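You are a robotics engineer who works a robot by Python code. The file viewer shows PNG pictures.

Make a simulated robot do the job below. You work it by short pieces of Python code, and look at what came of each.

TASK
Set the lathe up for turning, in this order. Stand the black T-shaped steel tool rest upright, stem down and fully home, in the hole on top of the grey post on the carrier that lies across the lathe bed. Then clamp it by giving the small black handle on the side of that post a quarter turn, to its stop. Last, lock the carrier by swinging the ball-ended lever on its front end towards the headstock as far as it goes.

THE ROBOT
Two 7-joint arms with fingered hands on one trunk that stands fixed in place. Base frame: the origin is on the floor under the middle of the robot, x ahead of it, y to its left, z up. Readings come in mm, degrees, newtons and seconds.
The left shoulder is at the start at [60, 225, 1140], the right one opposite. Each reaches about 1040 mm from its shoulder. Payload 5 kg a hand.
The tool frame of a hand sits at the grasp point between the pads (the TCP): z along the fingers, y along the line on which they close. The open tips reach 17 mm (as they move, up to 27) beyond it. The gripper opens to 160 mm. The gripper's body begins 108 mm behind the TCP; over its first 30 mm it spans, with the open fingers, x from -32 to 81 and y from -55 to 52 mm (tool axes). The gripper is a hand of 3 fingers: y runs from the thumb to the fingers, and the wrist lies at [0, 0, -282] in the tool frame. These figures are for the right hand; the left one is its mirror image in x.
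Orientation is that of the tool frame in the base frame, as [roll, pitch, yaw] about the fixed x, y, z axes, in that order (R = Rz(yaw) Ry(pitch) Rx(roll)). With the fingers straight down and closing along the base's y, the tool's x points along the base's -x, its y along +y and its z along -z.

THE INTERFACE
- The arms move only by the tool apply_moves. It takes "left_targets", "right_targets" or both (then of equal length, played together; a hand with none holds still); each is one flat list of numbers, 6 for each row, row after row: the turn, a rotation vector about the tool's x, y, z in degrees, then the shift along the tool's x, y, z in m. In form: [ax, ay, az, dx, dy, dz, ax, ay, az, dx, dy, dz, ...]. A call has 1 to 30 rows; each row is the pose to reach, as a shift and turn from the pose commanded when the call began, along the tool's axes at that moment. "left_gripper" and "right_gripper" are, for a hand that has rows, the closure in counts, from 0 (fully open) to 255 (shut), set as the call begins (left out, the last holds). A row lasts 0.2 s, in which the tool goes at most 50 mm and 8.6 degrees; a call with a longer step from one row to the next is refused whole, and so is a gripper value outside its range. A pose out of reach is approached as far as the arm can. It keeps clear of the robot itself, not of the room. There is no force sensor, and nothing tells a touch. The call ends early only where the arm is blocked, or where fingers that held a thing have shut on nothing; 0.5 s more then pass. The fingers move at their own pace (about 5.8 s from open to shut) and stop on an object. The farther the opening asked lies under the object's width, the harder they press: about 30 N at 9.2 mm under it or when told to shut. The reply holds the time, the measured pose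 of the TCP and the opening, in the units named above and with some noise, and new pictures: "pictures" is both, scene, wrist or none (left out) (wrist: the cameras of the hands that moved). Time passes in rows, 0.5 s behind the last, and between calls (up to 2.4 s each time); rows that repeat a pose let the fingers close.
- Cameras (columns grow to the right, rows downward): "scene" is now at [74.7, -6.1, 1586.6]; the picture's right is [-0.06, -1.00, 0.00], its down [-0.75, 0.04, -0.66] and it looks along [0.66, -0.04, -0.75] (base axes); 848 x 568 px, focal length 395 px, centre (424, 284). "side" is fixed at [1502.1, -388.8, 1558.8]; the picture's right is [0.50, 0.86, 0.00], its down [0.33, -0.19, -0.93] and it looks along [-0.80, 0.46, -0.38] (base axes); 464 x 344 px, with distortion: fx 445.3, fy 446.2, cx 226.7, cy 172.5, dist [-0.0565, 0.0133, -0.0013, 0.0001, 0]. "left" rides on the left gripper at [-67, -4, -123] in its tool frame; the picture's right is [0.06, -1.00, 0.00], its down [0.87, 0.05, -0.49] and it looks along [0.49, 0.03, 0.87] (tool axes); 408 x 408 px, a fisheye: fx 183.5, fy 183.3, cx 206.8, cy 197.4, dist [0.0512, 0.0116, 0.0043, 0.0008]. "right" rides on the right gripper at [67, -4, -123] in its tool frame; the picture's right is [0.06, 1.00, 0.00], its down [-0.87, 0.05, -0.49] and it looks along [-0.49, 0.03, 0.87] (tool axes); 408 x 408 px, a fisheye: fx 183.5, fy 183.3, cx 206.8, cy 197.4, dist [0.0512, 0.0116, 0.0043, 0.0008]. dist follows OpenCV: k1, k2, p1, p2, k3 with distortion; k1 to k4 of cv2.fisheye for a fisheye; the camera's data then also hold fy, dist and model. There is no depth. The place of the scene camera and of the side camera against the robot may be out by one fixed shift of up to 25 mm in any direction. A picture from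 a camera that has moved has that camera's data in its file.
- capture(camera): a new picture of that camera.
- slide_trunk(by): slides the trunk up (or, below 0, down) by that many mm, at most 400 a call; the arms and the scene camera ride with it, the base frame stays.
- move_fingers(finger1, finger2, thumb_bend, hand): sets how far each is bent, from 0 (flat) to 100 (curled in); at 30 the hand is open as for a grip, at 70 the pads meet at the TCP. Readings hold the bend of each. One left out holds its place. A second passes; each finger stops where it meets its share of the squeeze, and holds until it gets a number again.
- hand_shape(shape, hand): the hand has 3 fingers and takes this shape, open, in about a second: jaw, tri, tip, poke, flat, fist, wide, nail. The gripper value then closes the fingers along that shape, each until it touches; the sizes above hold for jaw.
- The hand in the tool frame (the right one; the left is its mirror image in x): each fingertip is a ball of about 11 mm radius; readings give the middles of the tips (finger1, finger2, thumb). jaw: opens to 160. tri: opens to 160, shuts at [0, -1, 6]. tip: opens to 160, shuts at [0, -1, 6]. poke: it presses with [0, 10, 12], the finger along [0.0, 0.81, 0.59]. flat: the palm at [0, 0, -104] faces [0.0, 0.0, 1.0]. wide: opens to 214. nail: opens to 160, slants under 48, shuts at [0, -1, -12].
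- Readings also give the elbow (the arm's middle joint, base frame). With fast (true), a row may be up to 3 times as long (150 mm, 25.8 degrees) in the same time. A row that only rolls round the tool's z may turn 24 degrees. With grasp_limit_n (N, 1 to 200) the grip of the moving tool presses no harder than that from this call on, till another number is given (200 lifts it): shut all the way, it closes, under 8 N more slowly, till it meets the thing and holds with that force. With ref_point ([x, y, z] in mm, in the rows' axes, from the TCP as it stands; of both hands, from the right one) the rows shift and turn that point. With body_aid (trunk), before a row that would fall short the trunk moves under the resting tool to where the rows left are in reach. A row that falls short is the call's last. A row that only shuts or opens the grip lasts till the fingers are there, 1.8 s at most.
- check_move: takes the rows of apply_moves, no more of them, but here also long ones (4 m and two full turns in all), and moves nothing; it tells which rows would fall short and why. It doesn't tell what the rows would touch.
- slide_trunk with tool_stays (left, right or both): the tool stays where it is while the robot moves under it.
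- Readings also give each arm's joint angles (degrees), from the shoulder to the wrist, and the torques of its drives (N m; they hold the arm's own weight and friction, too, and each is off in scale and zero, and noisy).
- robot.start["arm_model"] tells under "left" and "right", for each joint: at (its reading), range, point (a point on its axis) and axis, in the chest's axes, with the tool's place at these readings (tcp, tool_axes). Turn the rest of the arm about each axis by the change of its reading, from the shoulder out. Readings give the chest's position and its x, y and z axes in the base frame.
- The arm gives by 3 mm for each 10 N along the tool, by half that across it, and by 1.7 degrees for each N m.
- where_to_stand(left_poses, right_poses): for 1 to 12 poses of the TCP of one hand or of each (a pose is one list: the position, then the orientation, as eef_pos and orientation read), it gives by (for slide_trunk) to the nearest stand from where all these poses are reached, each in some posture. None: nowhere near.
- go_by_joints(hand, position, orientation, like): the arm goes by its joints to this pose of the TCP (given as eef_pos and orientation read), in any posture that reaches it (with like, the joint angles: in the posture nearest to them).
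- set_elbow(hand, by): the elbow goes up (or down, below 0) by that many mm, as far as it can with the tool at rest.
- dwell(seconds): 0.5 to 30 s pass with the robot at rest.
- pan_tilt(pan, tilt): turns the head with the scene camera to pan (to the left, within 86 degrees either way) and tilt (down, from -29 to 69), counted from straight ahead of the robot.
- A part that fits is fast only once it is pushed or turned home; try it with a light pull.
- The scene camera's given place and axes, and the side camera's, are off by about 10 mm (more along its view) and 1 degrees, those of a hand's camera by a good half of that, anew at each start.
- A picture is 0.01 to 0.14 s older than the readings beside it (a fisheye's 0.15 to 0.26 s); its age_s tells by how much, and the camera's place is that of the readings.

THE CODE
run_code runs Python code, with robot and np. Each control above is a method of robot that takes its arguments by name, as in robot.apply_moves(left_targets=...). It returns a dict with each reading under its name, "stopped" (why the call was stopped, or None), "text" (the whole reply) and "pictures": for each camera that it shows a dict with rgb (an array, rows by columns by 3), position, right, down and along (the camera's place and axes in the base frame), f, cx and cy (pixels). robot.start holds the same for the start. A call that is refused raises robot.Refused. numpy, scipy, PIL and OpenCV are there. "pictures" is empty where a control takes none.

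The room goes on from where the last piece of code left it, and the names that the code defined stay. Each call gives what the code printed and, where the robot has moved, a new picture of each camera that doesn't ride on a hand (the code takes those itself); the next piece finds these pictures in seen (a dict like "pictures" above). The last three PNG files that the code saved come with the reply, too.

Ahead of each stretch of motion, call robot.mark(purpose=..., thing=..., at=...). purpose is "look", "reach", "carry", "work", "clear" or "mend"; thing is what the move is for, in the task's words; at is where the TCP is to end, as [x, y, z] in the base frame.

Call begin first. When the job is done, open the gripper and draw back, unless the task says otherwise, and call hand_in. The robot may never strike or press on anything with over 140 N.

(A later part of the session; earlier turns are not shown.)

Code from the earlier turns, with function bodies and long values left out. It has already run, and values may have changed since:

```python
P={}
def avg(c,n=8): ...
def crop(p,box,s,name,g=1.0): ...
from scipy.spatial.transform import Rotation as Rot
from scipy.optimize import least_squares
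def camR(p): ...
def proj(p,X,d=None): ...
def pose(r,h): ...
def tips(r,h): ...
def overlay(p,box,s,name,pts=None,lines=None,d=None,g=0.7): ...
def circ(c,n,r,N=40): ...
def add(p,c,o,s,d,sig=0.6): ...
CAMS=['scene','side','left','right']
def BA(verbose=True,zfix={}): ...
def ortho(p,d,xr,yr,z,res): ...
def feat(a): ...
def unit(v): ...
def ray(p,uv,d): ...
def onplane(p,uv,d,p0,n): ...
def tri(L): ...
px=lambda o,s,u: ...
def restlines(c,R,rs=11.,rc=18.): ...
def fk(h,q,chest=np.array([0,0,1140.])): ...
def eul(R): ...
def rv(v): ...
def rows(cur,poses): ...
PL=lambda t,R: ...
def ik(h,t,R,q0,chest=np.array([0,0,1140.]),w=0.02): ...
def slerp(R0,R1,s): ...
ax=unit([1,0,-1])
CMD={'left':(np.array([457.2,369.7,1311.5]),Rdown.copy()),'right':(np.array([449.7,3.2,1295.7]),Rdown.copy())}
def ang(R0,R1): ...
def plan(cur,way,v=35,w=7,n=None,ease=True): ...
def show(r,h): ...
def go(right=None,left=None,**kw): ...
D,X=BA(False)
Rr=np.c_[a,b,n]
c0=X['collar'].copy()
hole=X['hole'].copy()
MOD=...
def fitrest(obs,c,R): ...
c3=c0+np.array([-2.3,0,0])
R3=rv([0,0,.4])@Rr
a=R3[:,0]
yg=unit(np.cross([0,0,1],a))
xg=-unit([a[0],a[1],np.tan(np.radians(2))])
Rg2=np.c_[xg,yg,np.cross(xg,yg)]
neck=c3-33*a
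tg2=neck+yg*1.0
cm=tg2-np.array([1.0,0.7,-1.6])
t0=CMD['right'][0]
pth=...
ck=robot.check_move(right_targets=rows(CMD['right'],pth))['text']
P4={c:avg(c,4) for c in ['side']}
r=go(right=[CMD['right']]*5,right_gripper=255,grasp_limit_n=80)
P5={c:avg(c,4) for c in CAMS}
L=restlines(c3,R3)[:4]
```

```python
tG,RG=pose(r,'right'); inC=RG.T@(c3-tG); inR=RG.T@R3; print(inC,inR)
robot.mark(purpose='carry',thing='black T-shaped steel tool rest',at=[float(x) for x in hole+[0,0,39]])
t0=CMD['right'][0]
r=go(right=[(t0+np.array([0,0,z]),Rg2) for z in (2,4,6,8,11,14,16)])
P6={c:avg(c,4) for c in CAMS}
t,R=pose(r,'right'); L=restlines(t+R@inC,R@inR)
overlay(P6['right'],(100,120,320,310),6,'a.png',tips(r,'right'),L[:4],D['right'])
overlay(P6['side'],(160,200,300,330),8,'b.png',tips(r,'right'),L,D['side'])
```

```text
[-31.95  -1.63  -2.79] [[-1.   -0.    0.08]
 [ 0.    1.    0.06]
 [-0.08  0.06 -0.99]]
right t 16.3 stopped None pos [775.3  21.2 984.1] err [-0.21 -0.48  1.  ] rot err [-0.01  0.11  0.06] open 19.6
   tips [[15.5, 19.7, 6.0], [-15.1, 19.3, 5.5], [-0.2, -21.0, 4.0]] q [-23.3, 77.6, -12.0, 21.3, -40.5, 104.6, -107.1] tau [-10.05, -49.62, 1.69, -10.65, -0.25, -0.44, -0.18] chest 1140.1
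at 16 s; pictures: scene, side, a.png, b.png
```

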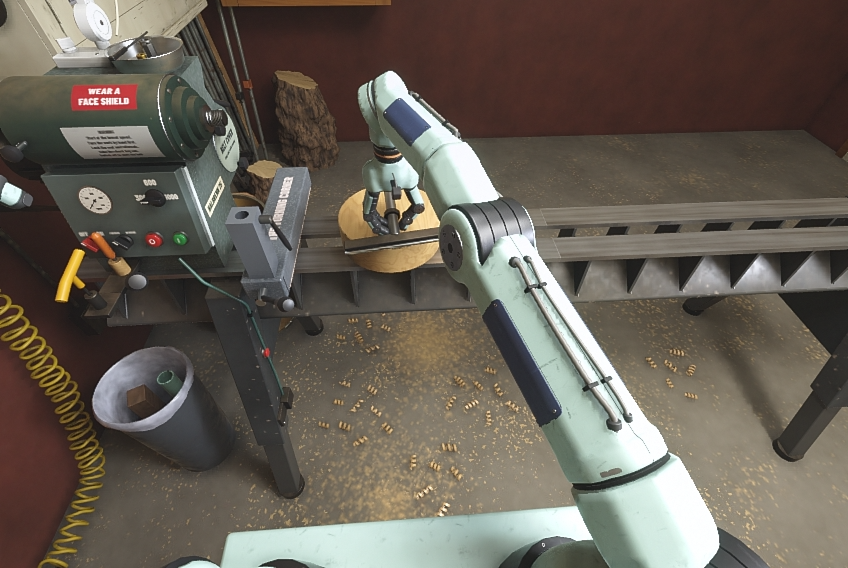

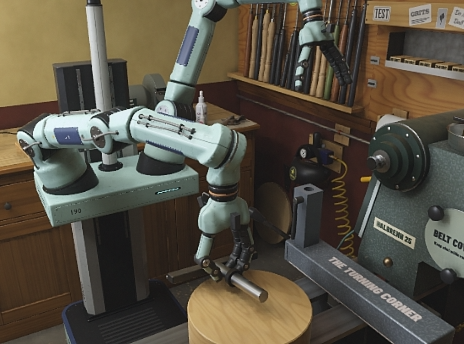

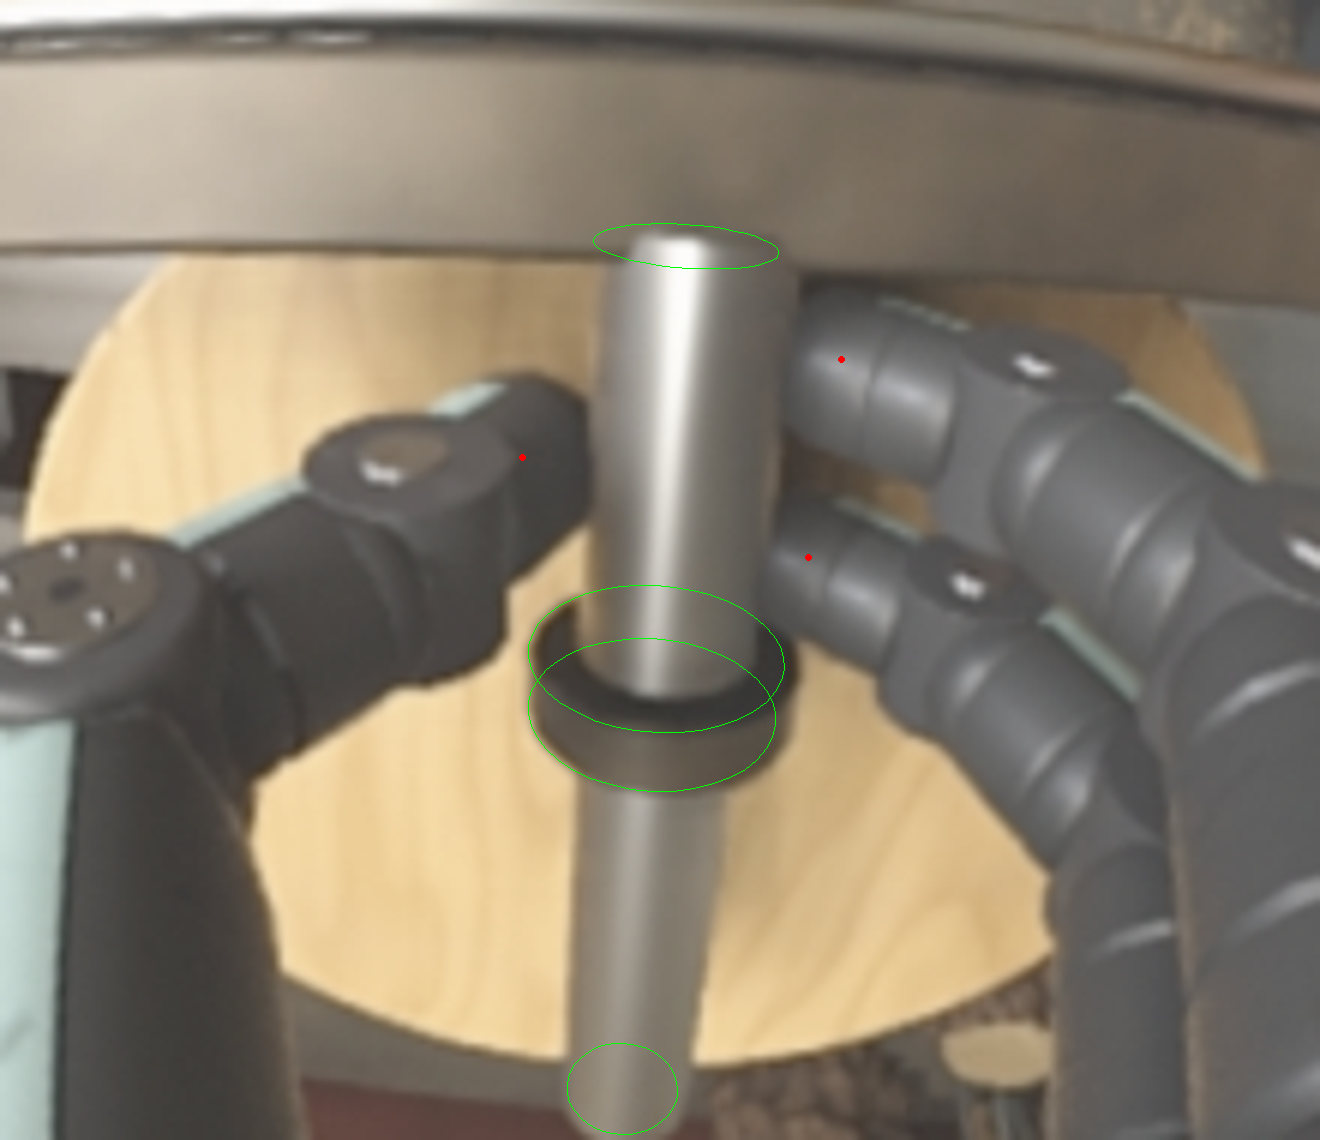

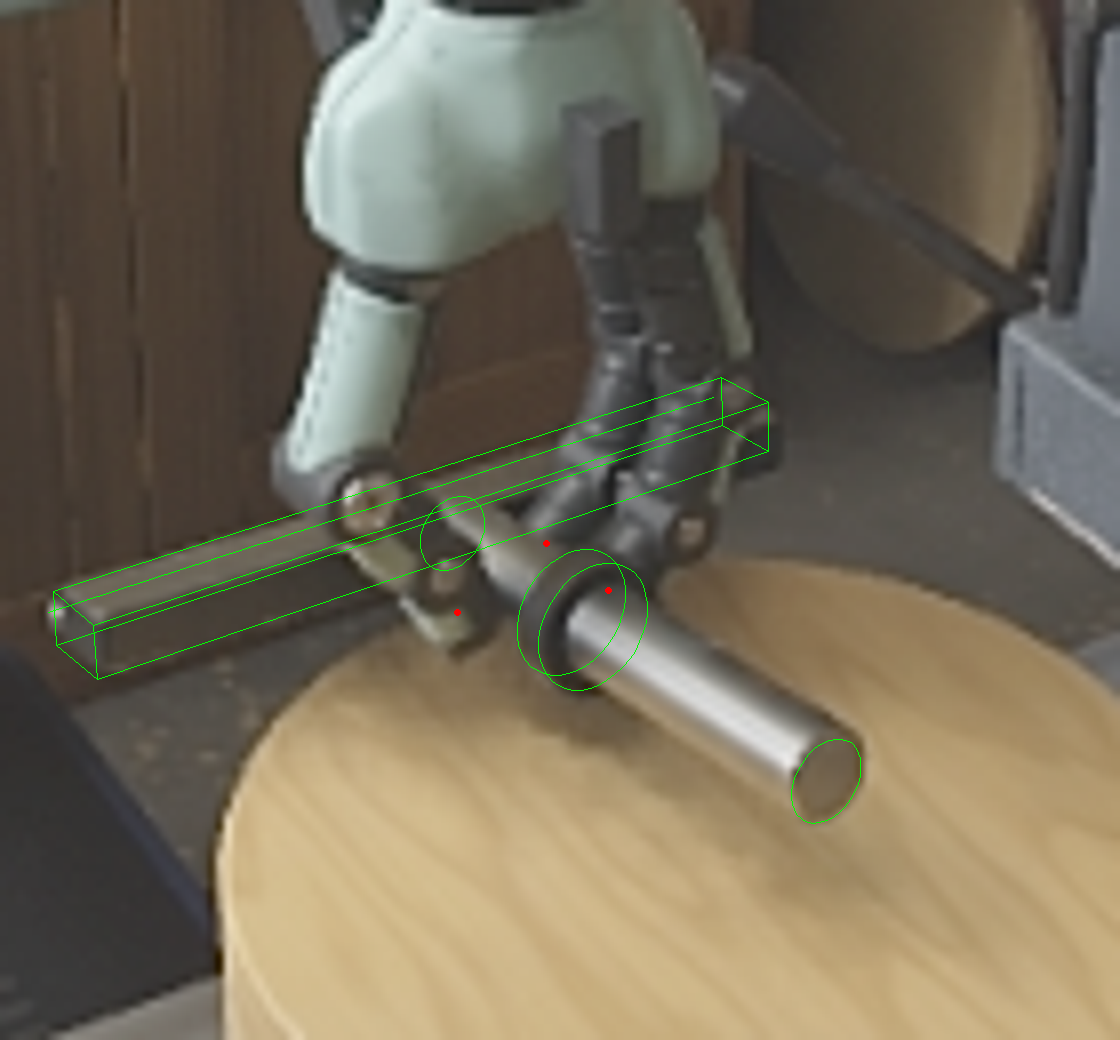

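```python
Rup=np.c_[[0,0,-1.],[0,-1.,0],[-1.,0,0]]
Rh=Rup@inR.T
def hand_for(tipz,dxy=(0,0),Rrest=Rup):
    R=Rrest@inR.T; c=hole+[dxy[0],dxy[1],tipz]-102.8*Rrest[:,0]; return c-R@inC,R
tB,RB=hand_for(18); tA,RA=CMD['right']
w=Rot.from_matrix(RB@RA.T).as_rotvec(); th=np.linalg.norm(w); axx=w/th
if axx@ax<0: axx=-axx; th=2*np.pi-th
print(tB,axx,np.degrees(th))
N=30; sp=np.ones(N); sp[:5]=[.1,.3,.5,.7,.9]; sp[-4:]=[.85,.65,.4,.15]; S=np.cumsum(sp)/sp.sum()
C1=tA+[-50,5,140]; C2=np.array([660,190,1300.])
bez=lambda s:(1-s)**3*tA+3*s*(1-s)**2*C1+3*s*s*(1-s)*C2+s**3*tB
path=[(bez(s),Rot.from_rotvec(axx*th*s).as_matrix()@RA) for s in S]
q=np.array(r['right_joint angles']); prev=tA
for t,R in path:
    q,e=ik('right',t,R,q); pts=t+(inC+np.array([MOD[k] for k in ['stip','rodm','rodp']])@inR.T)@R.T
    print(q.round(0),round(e,1),round(np.linalg.norm(t-prev)),pts.round(0).tolist(),(R.T@[0,0,-1]).round(2)); prev=t
print(robot.check_move(right_targets=rows(CMD['right'],path))['text'])
```

```text
[ 701.42  310.63 1239.39] [ 0.75  0.01 -0.66] 185.6627951491462
[ -23.   78.  -12.   21.  -40.  104. -107.] 0.0 2 [[909.0, 30.0, 1000.0], [724.0, -98.0, 982.0], [709.0, 129.0, 970.0]] [ 0.04 -0.01  1.  ]
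[ -23.   75.  -11.   26.  -38.  101. -103.] 0.0 5 [[907.0, 27.0, 1006.0], [719.0, -96.0, 984.0], [709.0, 131.0, 978.0]] [ 0.04 -0.04  1.  ]
[-23.  71.  -9.  32. -36.  96. -99.] 0.0 9 [[904.0, 21.0, 1014.0], [712.0, -93.0, 987.0], [711.0, 135.0, 992.0]] [ 0.04 -0.09  1.  ]
[-22.  67.  -7.  38. -32.  91. -94.] 0.0 13 [[900.0, 14.0, 1025.0], [701.0, -86.0, 991.0], [714.0, 140.0, 1011.0]] [ 0.04 -0.15  0.99]
[-21.  62.  -6.  45. -27.  85. -89.] 0.0 16 [[893.0, 5.0, 1039.0], [687.0, -76.0, 997.0], [717.0, 146.0, 1036.0]] [ 0.03 -0.23  0.97]
[-19.  58.  -4.  52. -22.  79. -83.] 0.0 19 [[884.0, -2.0, 1053.0], [673.0, -62.0, 1005.0], [721.0, 153.0, 1065.0]] [ 0.01 -0.32  0.95]
[-18.  53.  -2.  58. -17.  72. -78.] 0.0 19 [[875.0, -8.0, 1066.0], [659.0, -45.0, 1014.0], [725.0, 158.0, 1093.0]] [-0.02 -0.41  0.91]
[-17.  50.  -1.  64. -11.  66. -73.] 0.0 19 [[865.0, -12.0, 1078.0], [646.0, -25.0, 1023.0], [729.0, 163.0, 1121.0]] [-0.05 -0.49  0.87]
[-16.  46.   1.  70.  -5.  59. -69.] 0.0 19 [[853.0, -14.0, 1089.0], [635.0, -4.0, 1034.0], [733.0, 167.0, 1149.0]] [-0.09 -0.56  0.82]
[-15.  43.   3.  76.   1.  52. -65.] 0.0 20 [[842.0, -14.0, 1098.0], [625.0, 20.0, 1046.0], [737.0, 170.0, 1176.0]] [-0.14 -0.62  0.77]
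[-13.  40.   5.  81.   8.  44. -62.] 0.0 20 [[829.0, -12.0, 1107.0], [616.0, 45.0, 1059.0], [740.0, 172.0, 1202.0]] [-0.19 -0.68  0.71]
[-12.  38.   8.  86.  15.  36. -60.] 0.0 20 [[817.0, -7.0, 1114.0], [609.0, 71.0, 1072.0], [743.0, 173.0, 1226.0]] [-0.24 -0.72  0.65]
[ -9.  36.  12.  91.  23.  28. -58.] 0.0 20 [[804.0, -1.0, 1120.0], [604.0, 98.0, 1087.0], [745.0, 174.0, 1249.0]] [-0.3  -0.75  0.58]
[ -6.  35.  19.  96.  32.  18. -57.] 0.0 19 [[791.0, 8.0, 1125.0], [600.0, 126.0, 1102.0], [747.0, 174.0, 1271.0]] [-0.37 -0.77  0.52]
[  1.  35.  30. 100.  39.   7. -55.] 0.0 19 [[778.0, 19.0, 1129.0], [598.0, 155.0, 1119.0], [747.0, 174.0, 1290.0]] [-0.43 -0.78  0.45]
[  8.  38.  42. 104.  40.  -6. -49.] 0.0 19 [[765.0, 33.0, 1132.0], [598.0, 183.0, 1135.0], [748.0, 173.0, 1307.0]] [-0.5  -0.78  0.38]
[ 12.  42.  52. 107.  39. -19. -40.] 0.0 18 [[753.0, 48.0, 1134.0], [599.0, 211.0, 1152.0], [747.0, 172.0, 1321.0]] [-0.56 -0.76  0.31]
[ 12.  46.  57. 109.  38. -32. -30.] 0.0 18 [[742.0, 65.0, 1135.0], [602.0, 238.0, 1170.0], [746.0, 171.0, 1333.0]] [-0.63 -0.74  0.25]
[ 11.  50.  60. 111.  39. -44. -21.] 0.0 17 [[732.0, 84.0, 1135.0], [606.0, 264.0, 1187.0], [743.0, 171.0, 1343.0]] [-0.69 -0.7   0.19]
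[  8.  53.  61. 111.  39. -56. -13.] 0.0 17 [[722.0, 105.0, 1135.0], [612.0, 289.0, 1204.0], [741.0, 170.0, 1350.0]] [-0.75 -0.65  0.13]
[  5.  57.  62. 110.  41. -67.  -5.] 0.0 16 [[714.0, 128.0, 1133.0], [619.0, 313.0, 1220.0], [737.0, 170.0, 1353.0]] [-0.8  -0.59  0.08]
[  1.  61.  62. 108.  43. -78.   3.] 0.0 16 [[707.0, 152.0, 1132.0], [628.0, 335.0, 1236.0], [733.0, 171.0, 1354.0]] [-0.85 -0.53  0.03]
[ -3.  66.  63. 105.  45. -88.  10.] 0.0 16 [[702.0, 177.0, 1129.0], [638.0, 356.0, 1251.0], [728.0, 173.0, 1353.0]] [-0.89 -0.45 -0.01]
[ -7.  70.  64. 101.  46. -98.  17.] 0.0 15 [[698.0, 203.0, 1126.0], [649.0, 374.0, 1264.0], [724.0, 175.0, 1348.0]] [-0.93 -0.37 -0.04]
[ -12.   75.   65.   95.   47. -106.   23.] 0.0 15 [[696.0, 229.0, 1122.0], [661.0, 390.0, 1276.0], [718.0, 179.0, 1340.0]] [-0.96 -0.28 -0.06]
[ -16.   80.   66.   88.   48. -113.   29.] 0.0 15 [[696.0, 257.0, 1117.0], [674.0, 404.0, 1286.0], [713.0, 184.0, 1329.0]] [-0.98 -0.19 -0.08]
[ -20.   84.   67.   82.   48. -117.   34.] 0.0 13 [[697.0, 280.0, 1112.0], [686.0, 415.0, 1292.0], [709.0, 189.0, 1318.0]] [-0.99 -0.11 -0.08]
[ -23.   86.   68.   75.   47. -119.   37.] 0.0 10 [[699.0, 297.0, 1108.0], [695.0, 421.0, 1296.0], [706.0, 194.0, 1308.0]] [-1.   -0.05 -0.08]
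[ -25.   88.   68.   71.   47. -120.   39.] 0.0 7 [[701.0, 308.0, 1106.0], [701.0, 425.0, 1298.0], [704.0, 197.0, 1301.0]] [-1.   -0.01 -0.08]
[ -26.   89.   68.   69.   47. -120.   40.] 0.0 2 [[701.0, 312.0, 1105.0], [703.0, 426.0, 1299.0], [703.0, 198.0, 1299.0]] [-1.    0.   -0.08]
right hand would fall short: row 28 (row 28: the arm is stretched; short by 7.0 mm and 229.0 degrees; another posture of the arm reaches the last pose; with body_aid the robot looks for a place from which the rows are in reach)
right fingertips at the last pose, as now bent (base frame): [[705.0, 291.0, 1255.0], [707.0, 292.0, 1225.0], [706.0, 332.0, 1240.0]]
at 16 s; pictures: scene, side
```

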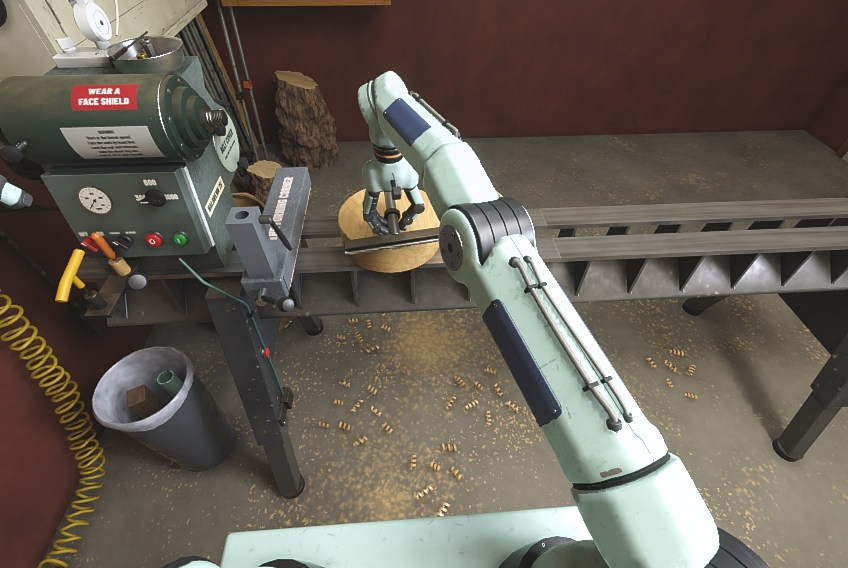

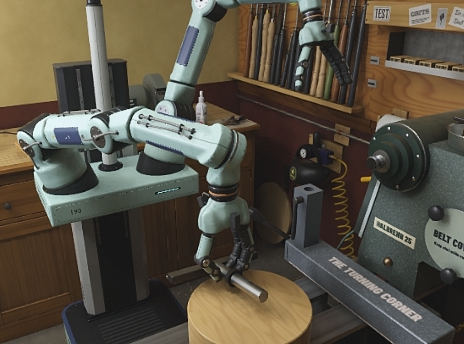

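```python
def rows(cur,poses):
    t0,R0=cur; out=[]; prev=np.zeros(3)
    for t,R in poses:
        w=np.degrees(Rot.from_matrix(R0.T@R).as_rotvec()); n_=np.linalg.norm(w)
        if n_>1:
            w2=w*(n_-360)/n_
            if np.linalg.norm(w2-prev)<np.linalg.norm(w-prev): w=w2
        prev=w; out+=list(w)+list(R0.T@(np.array(t)-t0)/1000)
    return [float(x) for x in out]
ck=robot.check_move(right_targets=rows(CMD['right'],path))['text']; print(ck)
ck2=robot.check_move(right_targets=rows(CMD['right'],path[1:]+[hand_for(-100)]))['text']; print(ck2)
if ck.startswith('every') and ck2.startswith('every'):
    robot.mark(purpose='carry',thing='black T-shaped steel tool rest',at=[float(x) for x in hand_for(-98)[0]])
    r=go(right=path)
    P7={c:avg(c,8) for c in CAMS}
    t,R=pose(r,'right'); L=restlines(t+R@inC,R@inR)+[circ(hole,[0,0,1],12.3)]
    overlay(P7['right'],(100,120,320,380),5,'a.png',tips(r,'right'),L[:4]+L[-1:],D['right'])
    overlay(P7['side'],(255,85,365,215),9,'b.png',None,L,D['side'])
    overlay(P7['scene'],(130,90,310,240),7,'c.png',None,L,D['scene'])
```

```text
every row is in reach
right fingertips at the last pose, as now bent (base frame): [[705.0, 291.0, 1255.0], [707.0, 292.0, 1225.0], [706.0, 332.0, 1240.0]]
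every row is in reach
right fingertips at the last pose, as now bent (base frame): [[705.0, 291.0, 1137.0], [707.0, 292.0, 1107.0], [706.0, 332.0, 1122.0]]
right t 23.0 stopped None pos [ 700.2  311.4 1239.5] err [-1.22  0.77  0.11] rot err [-0.24  0.07  0.44] open 19.6
   tips [[14.6, 17.7, 4.6], [-14.7, 16.4, 6.1], [-0.3, -22.1, 4.6]] q [-25.2, 90.5, 72.1, 70.1, 43.7, -120.5, 37.4] tau [-7.36, -47.74, 15.33, -0.09, -6.7, -3.7, -0.12] chest 1140.0
at 23 s; pictures: scene, side, a.png, b.png, c.png
```

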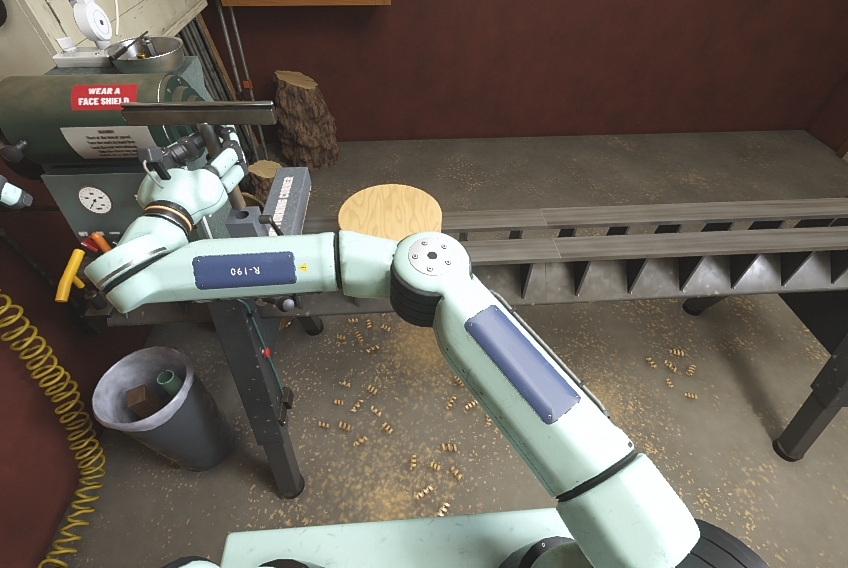

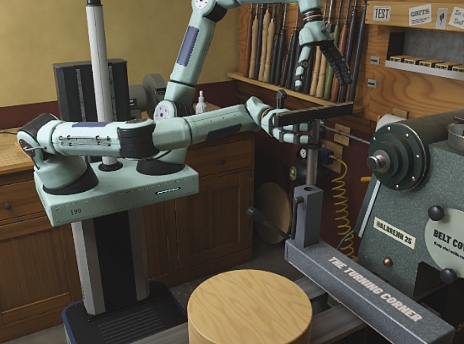

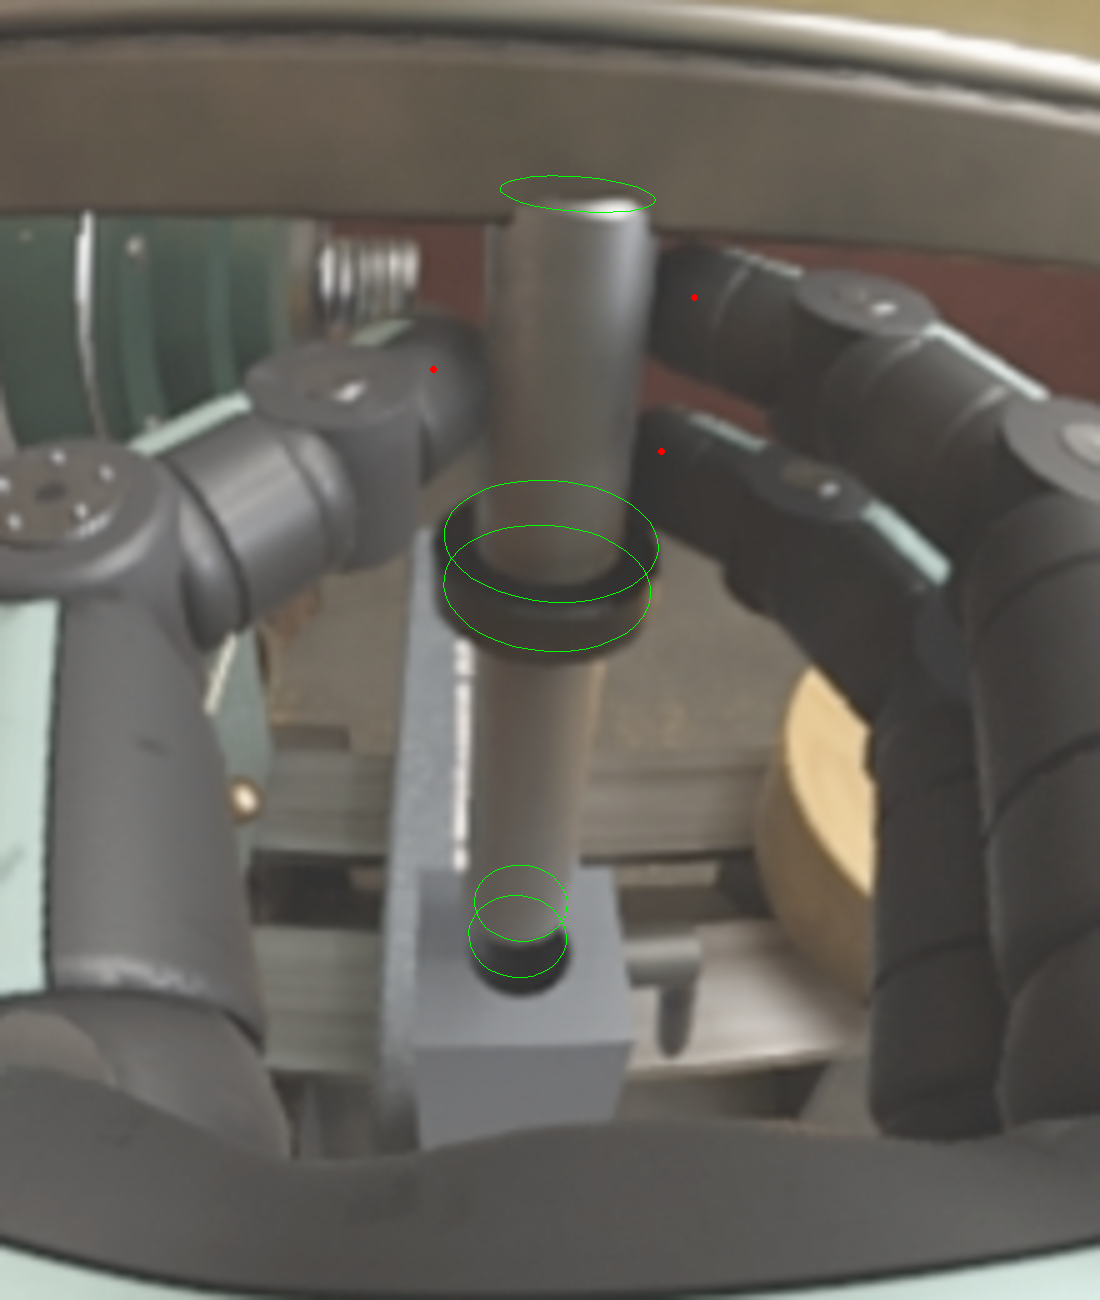

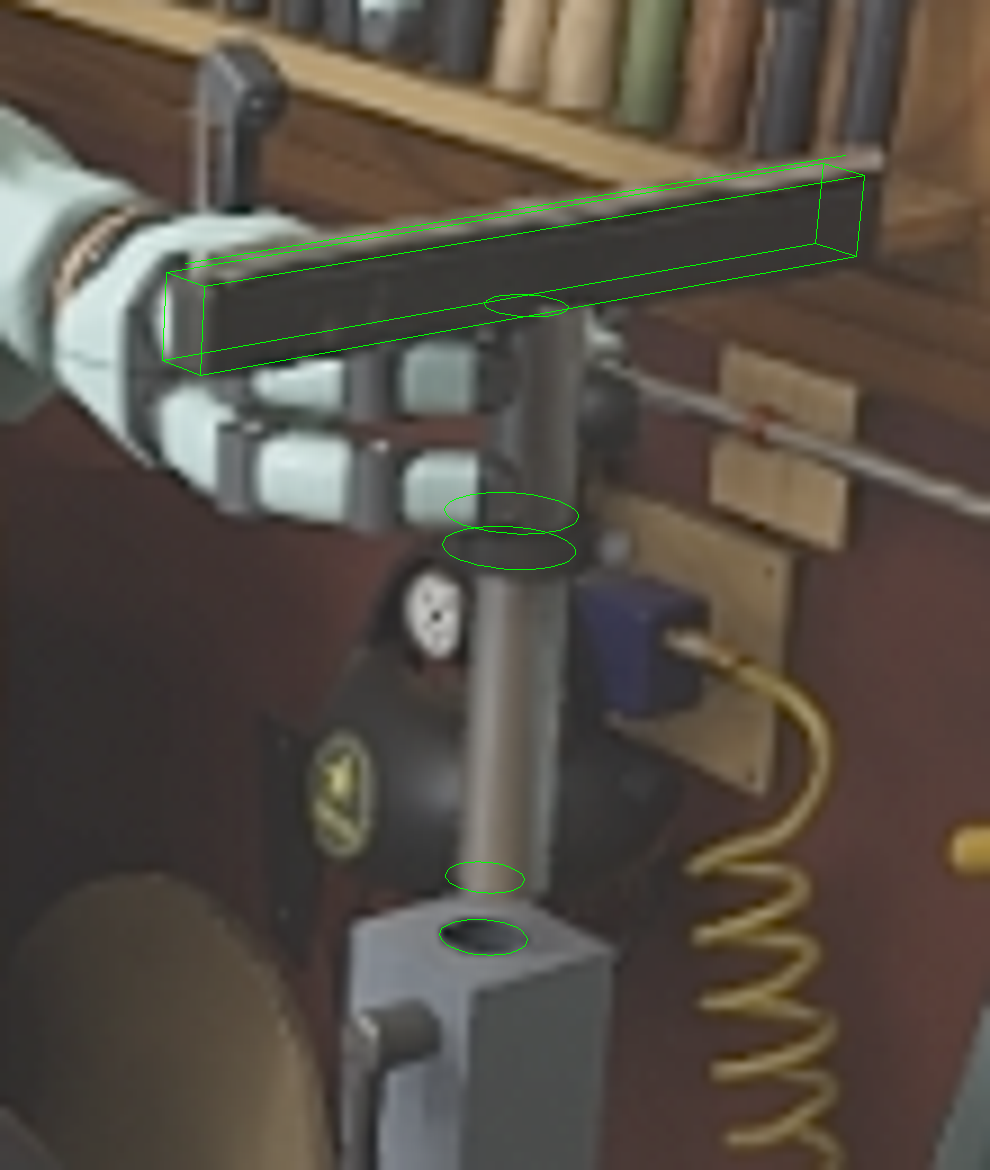

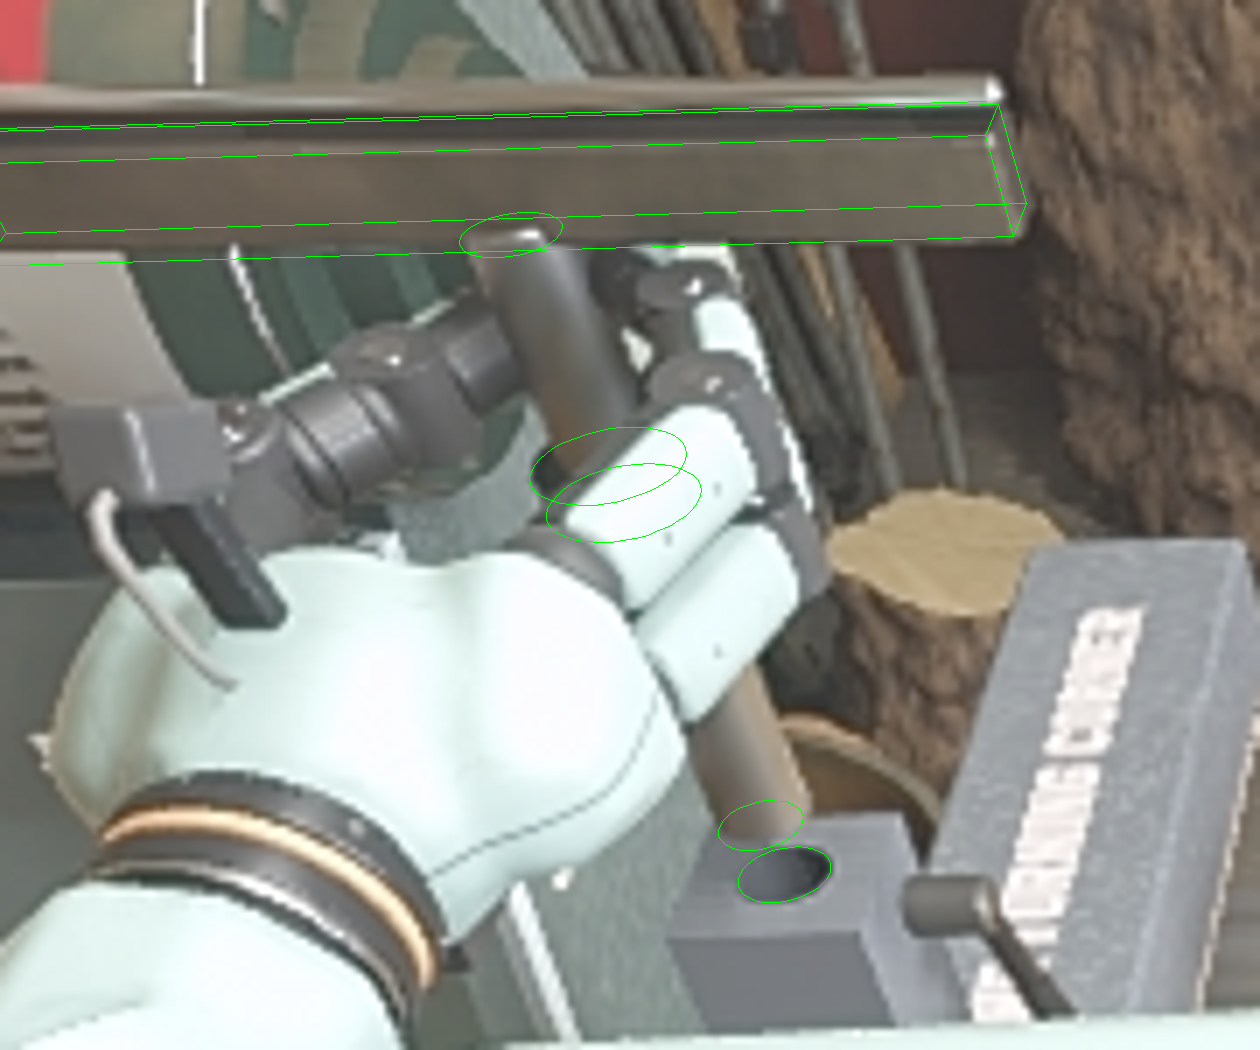

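```python
crop(P7['side'],(292,140,330,200),22,'a.png',0.55)
crop(P7['scene'],(220,178,270,230),24,'b.png',0.7)
crop(P7['left'],(270,0,380,110),10,'c.png',0.6)
print(P7['scene']['position'],P7['scene']['along'],P['scene']['along'])
```

```text
[  75.8   -5.6 1586.4] [ 0.66 -0.04 -0.75] [ 0.66 -0.04 -0.75]
at 23 s; pictures: a.png, b.png, c.png
```

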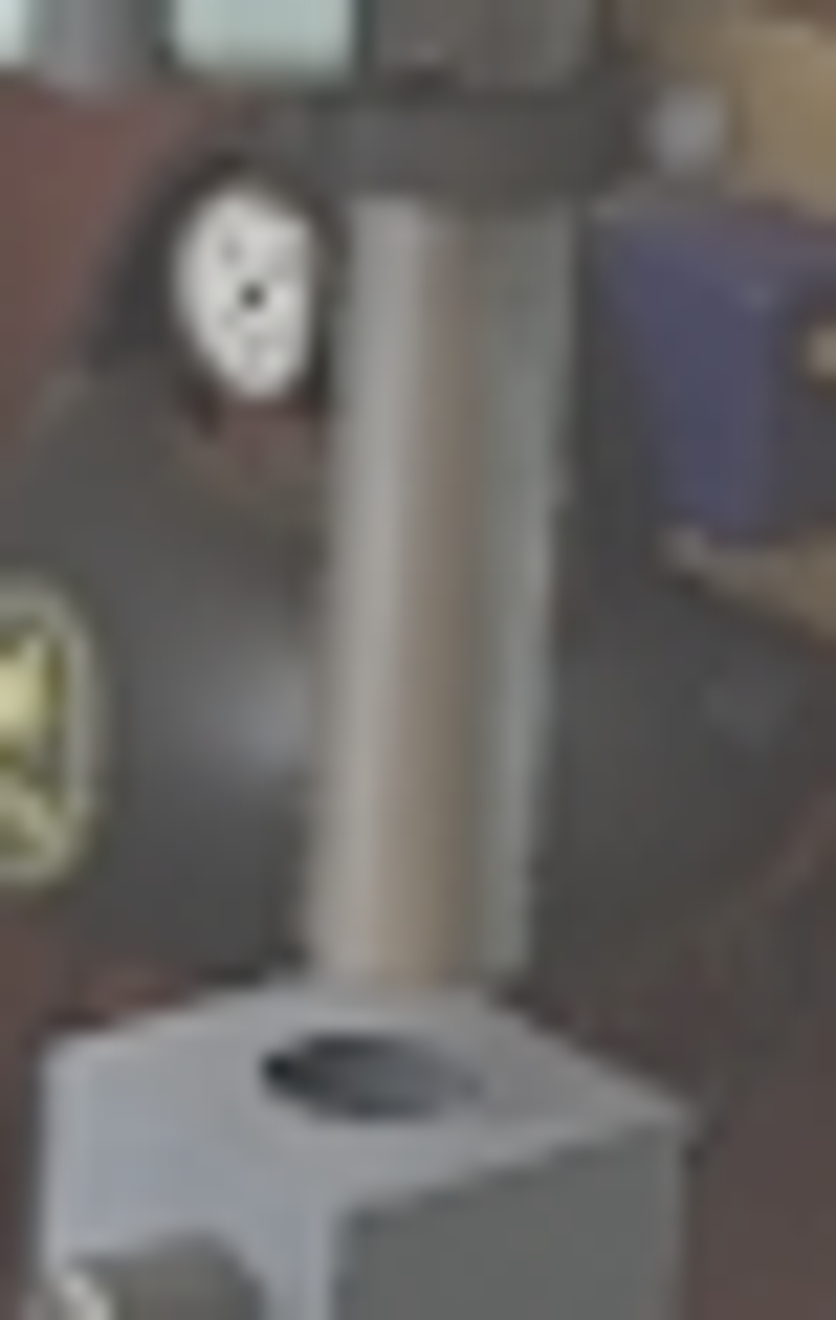

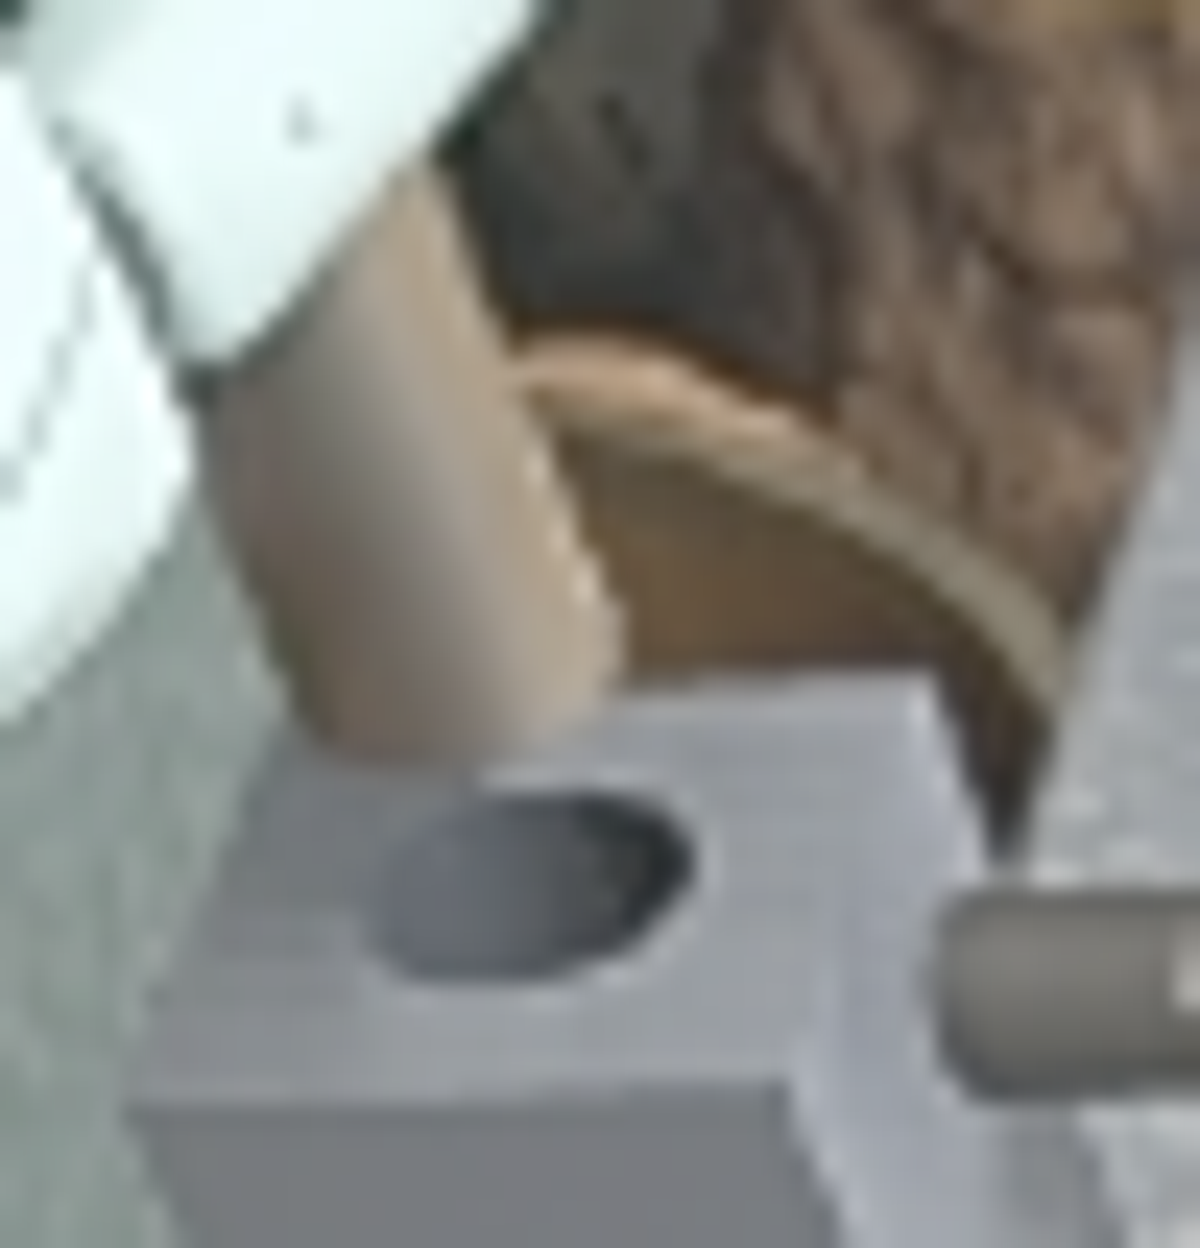

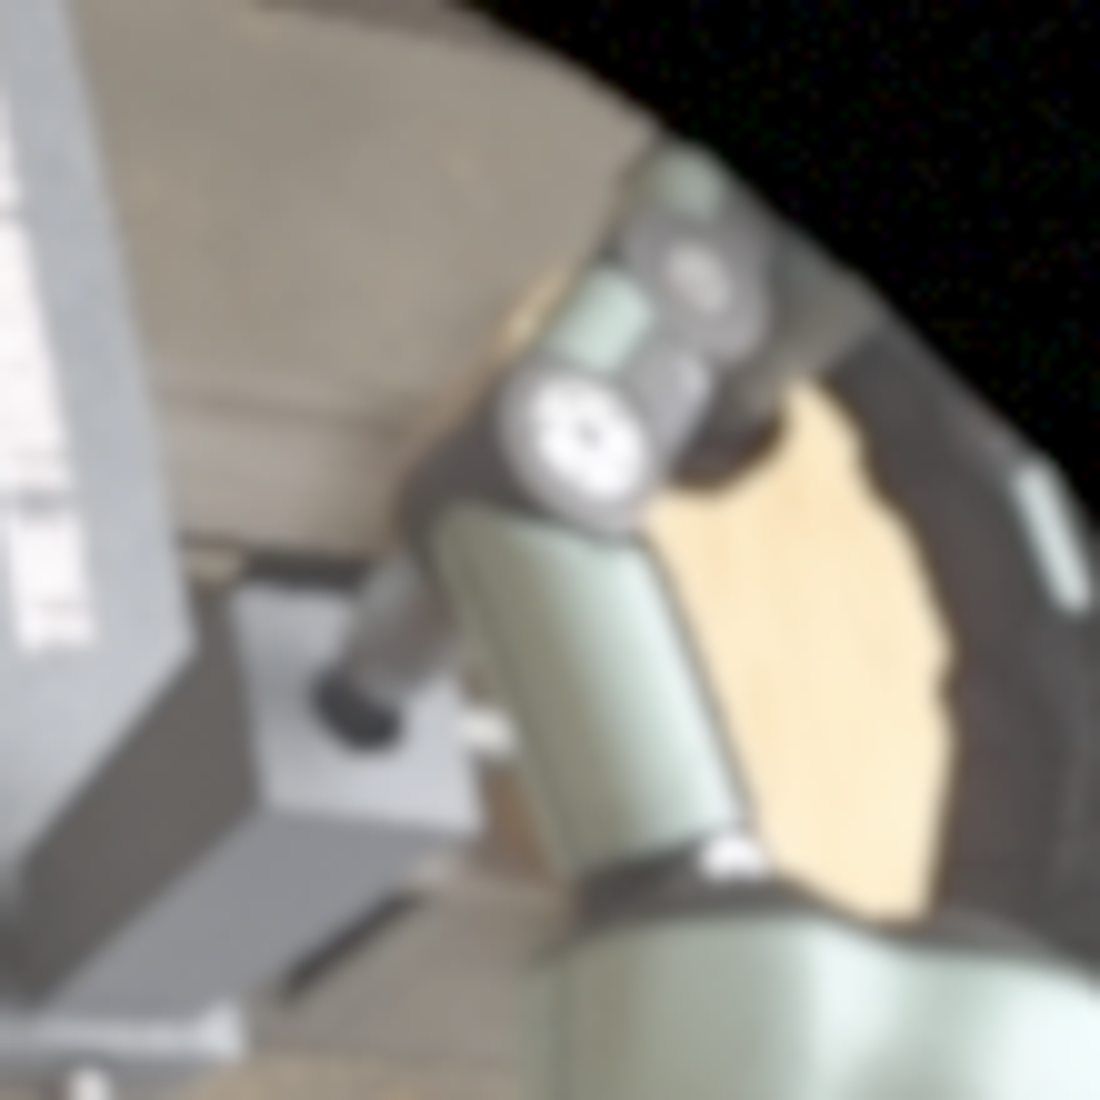

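```python
def align(p,cam,o,s,d):
    uv=np.array(o)+np.array(list(d.values()))/s; W=[X[k] for k in d]
    f=lambda x:np.r_[(proj(p,W,D[cam]+x)-uv).ravel()/.3,x/[.1,.1,.1,3,3,3]]
    so=least_squares(f,np.zeros(6)); print(cam,so.x,so.fun[:-6]*.3); return D[cam]+so.x
V={'side':((292,140),22,dict(Tmm=(42,1040),Tpm=(333,1215),Tpp=(690,1115),hole=(370,1078)),[(305,930),(325,570),(347,230),(528,930),(553,570),(578,230)],[(415,985)],[(258,1072),(482,1083),(350,1033),(380,1122)]),
 'scene':((220,178),24,dict(Tmp=(122,1108),Tmm=(790,1082),Tpm=(935,675),hole=(531,887)),[(205,470),(285,690),(440,185),(520,390),(610,600)],[(400,772),(330,755),(520,755),(600,700)],[(365,920),(698,855),(570,790),(480,985)]),
 'right':((100,120),5,dict(Tmp=(411,1046),Tmm=(632,1042),Tpm=(611,868),Tpp=(420,870)),[(485,300),(477,520),(467,860),(650,300),(627,520),(603,690),(579,860)],[(520,945)],[(520,996),(470,950),(573,955)])}
E=[];Tp=[]
for c,(o,s,d,e,tp,hr) in V.items():
    dd=align(P7[c],c,o,s,d)
    E+=[ray(P7[c],px(o,s,u),dd) for u in e]; Tp+=[ray(P7[c],px(o,s,u),dd) for u in tp]
    print('  hole rim',[(onplane(P7[c],px(o,s,u),dd,hole,[0,0,1])-hole)[:2].round(1).tolist() for u in hr])
    if c=='scene': E+=[ray(P7[c],px((130,90),7,u),dd) for u in [(490,310),(545,440),(585,260),(635,380)]]
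def f(x):
    tip=hole+x[:3]; d=unit([x[3]/57.3,x[4]/57.3,1])
    return [abs((C-tip)@unit(np.cross(v,d)))-x[5] for C,v in E]+[np.linalg.norm(C+v*((tip-C)@d)/(v@d)-tip)-x[5] for C,v in Tp]
so=least_squares(f,[0,0,18,0,0,11]); print(so.x,so.fun); stem=so.x
print(np.sqrt(np.diag(np.linalg.inv(so.jac.T@so.jac)))*.5)
```

```text
side [-0.01 -0.   -0.01  0.34  0.21  0.52] [ 0.15  0.27  0.26 -0.09 -0.21 -0.15 -0.2  -0.02]
  hole rim [[-7.7, -9.7], [8.2, 10.6], [-10.7, 6.6], [10.4, -6.6]]
scene [ 0.01 -0.   -0.    0.04  0.16 -0.38] [-0.03  0.12 -0.    0.08 -0.02 -0.15  0.05 -0.05]
  hole rim [[-3.7, 12.3], [3.3, -12.4], [12.5, -0.1], [-12.6, 1.1]]
right [ 0.05 -0.06 -0.04  0.34 -5.12 -0.12] [ 0.44  0.6   0.09 -0.   -0.6  -0.44 -0.06 -0.29]
  hole rim [[-12.6, -0.1], [0.8, 11.9], [-1.2, -14.2]]
[ 4.5   0.93 18.11 -0.73  0.18 12.5 ] [-0.77 -0.59 -0.79  1.    1.01  1.2  -1.18  0.01  0.11 -0.15  0.13 -0.5   0.07 -1.02 -0.87 -0.61 -0.61 -0.38  0.13  0.76  0.69  1.08 -1.16  0.44
  0.31  0.94  0.42  0.35]
[0.24 0.19 0.17 0.25 0.12 0.11]
at 23 s; pictures: none, as the robot has not moved
```

```python
def corr(stem,z,g=1):
    t,R=CMD['right']; tip=t+R@(inC+inR[:,0]*102.8)
    dR=rv([g*stem[4],-g*stem[3],0]); tip2=tip+[-stem[0],-stem[1],z-stem[2]]
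    return tip2+dR@(t-tip),dR@R
r=go(right=plan(CMD['right'],[corr(stem,4)],n=4))
P8={c:avg(c,8) for c in CAMS}
crop(P8['side'],(292,140,330,200),22,'a.png',0.55)
crop(P8['scene'],(220,178,270,230),24,'b.png',0.7)
crop(P8['right'],(170,245,250,345),13,'c.png',0.6)
```

```text
right t 24.2 stopped None pos [ 697.8  309.2 1225.2] err [-0.83 -0.08 -0.06] rot err [-0.03  0.22 -0.25] open 19.5
   tips [[14.6, 17.7, 4.6], [-14.7, 16.4, 6.1], [-0.3, -22.1, 4.6]] q [-24.8, 91.7, 72.5, 70.9, 44.1, -122.4, 38.9] tau [-7.33, -48.05, 15.71, 0.27, -6.73, -3.83, -0.19] chest 1139.9
at 24 s; pictures: scene, side, a.png, b.png, c.png
```

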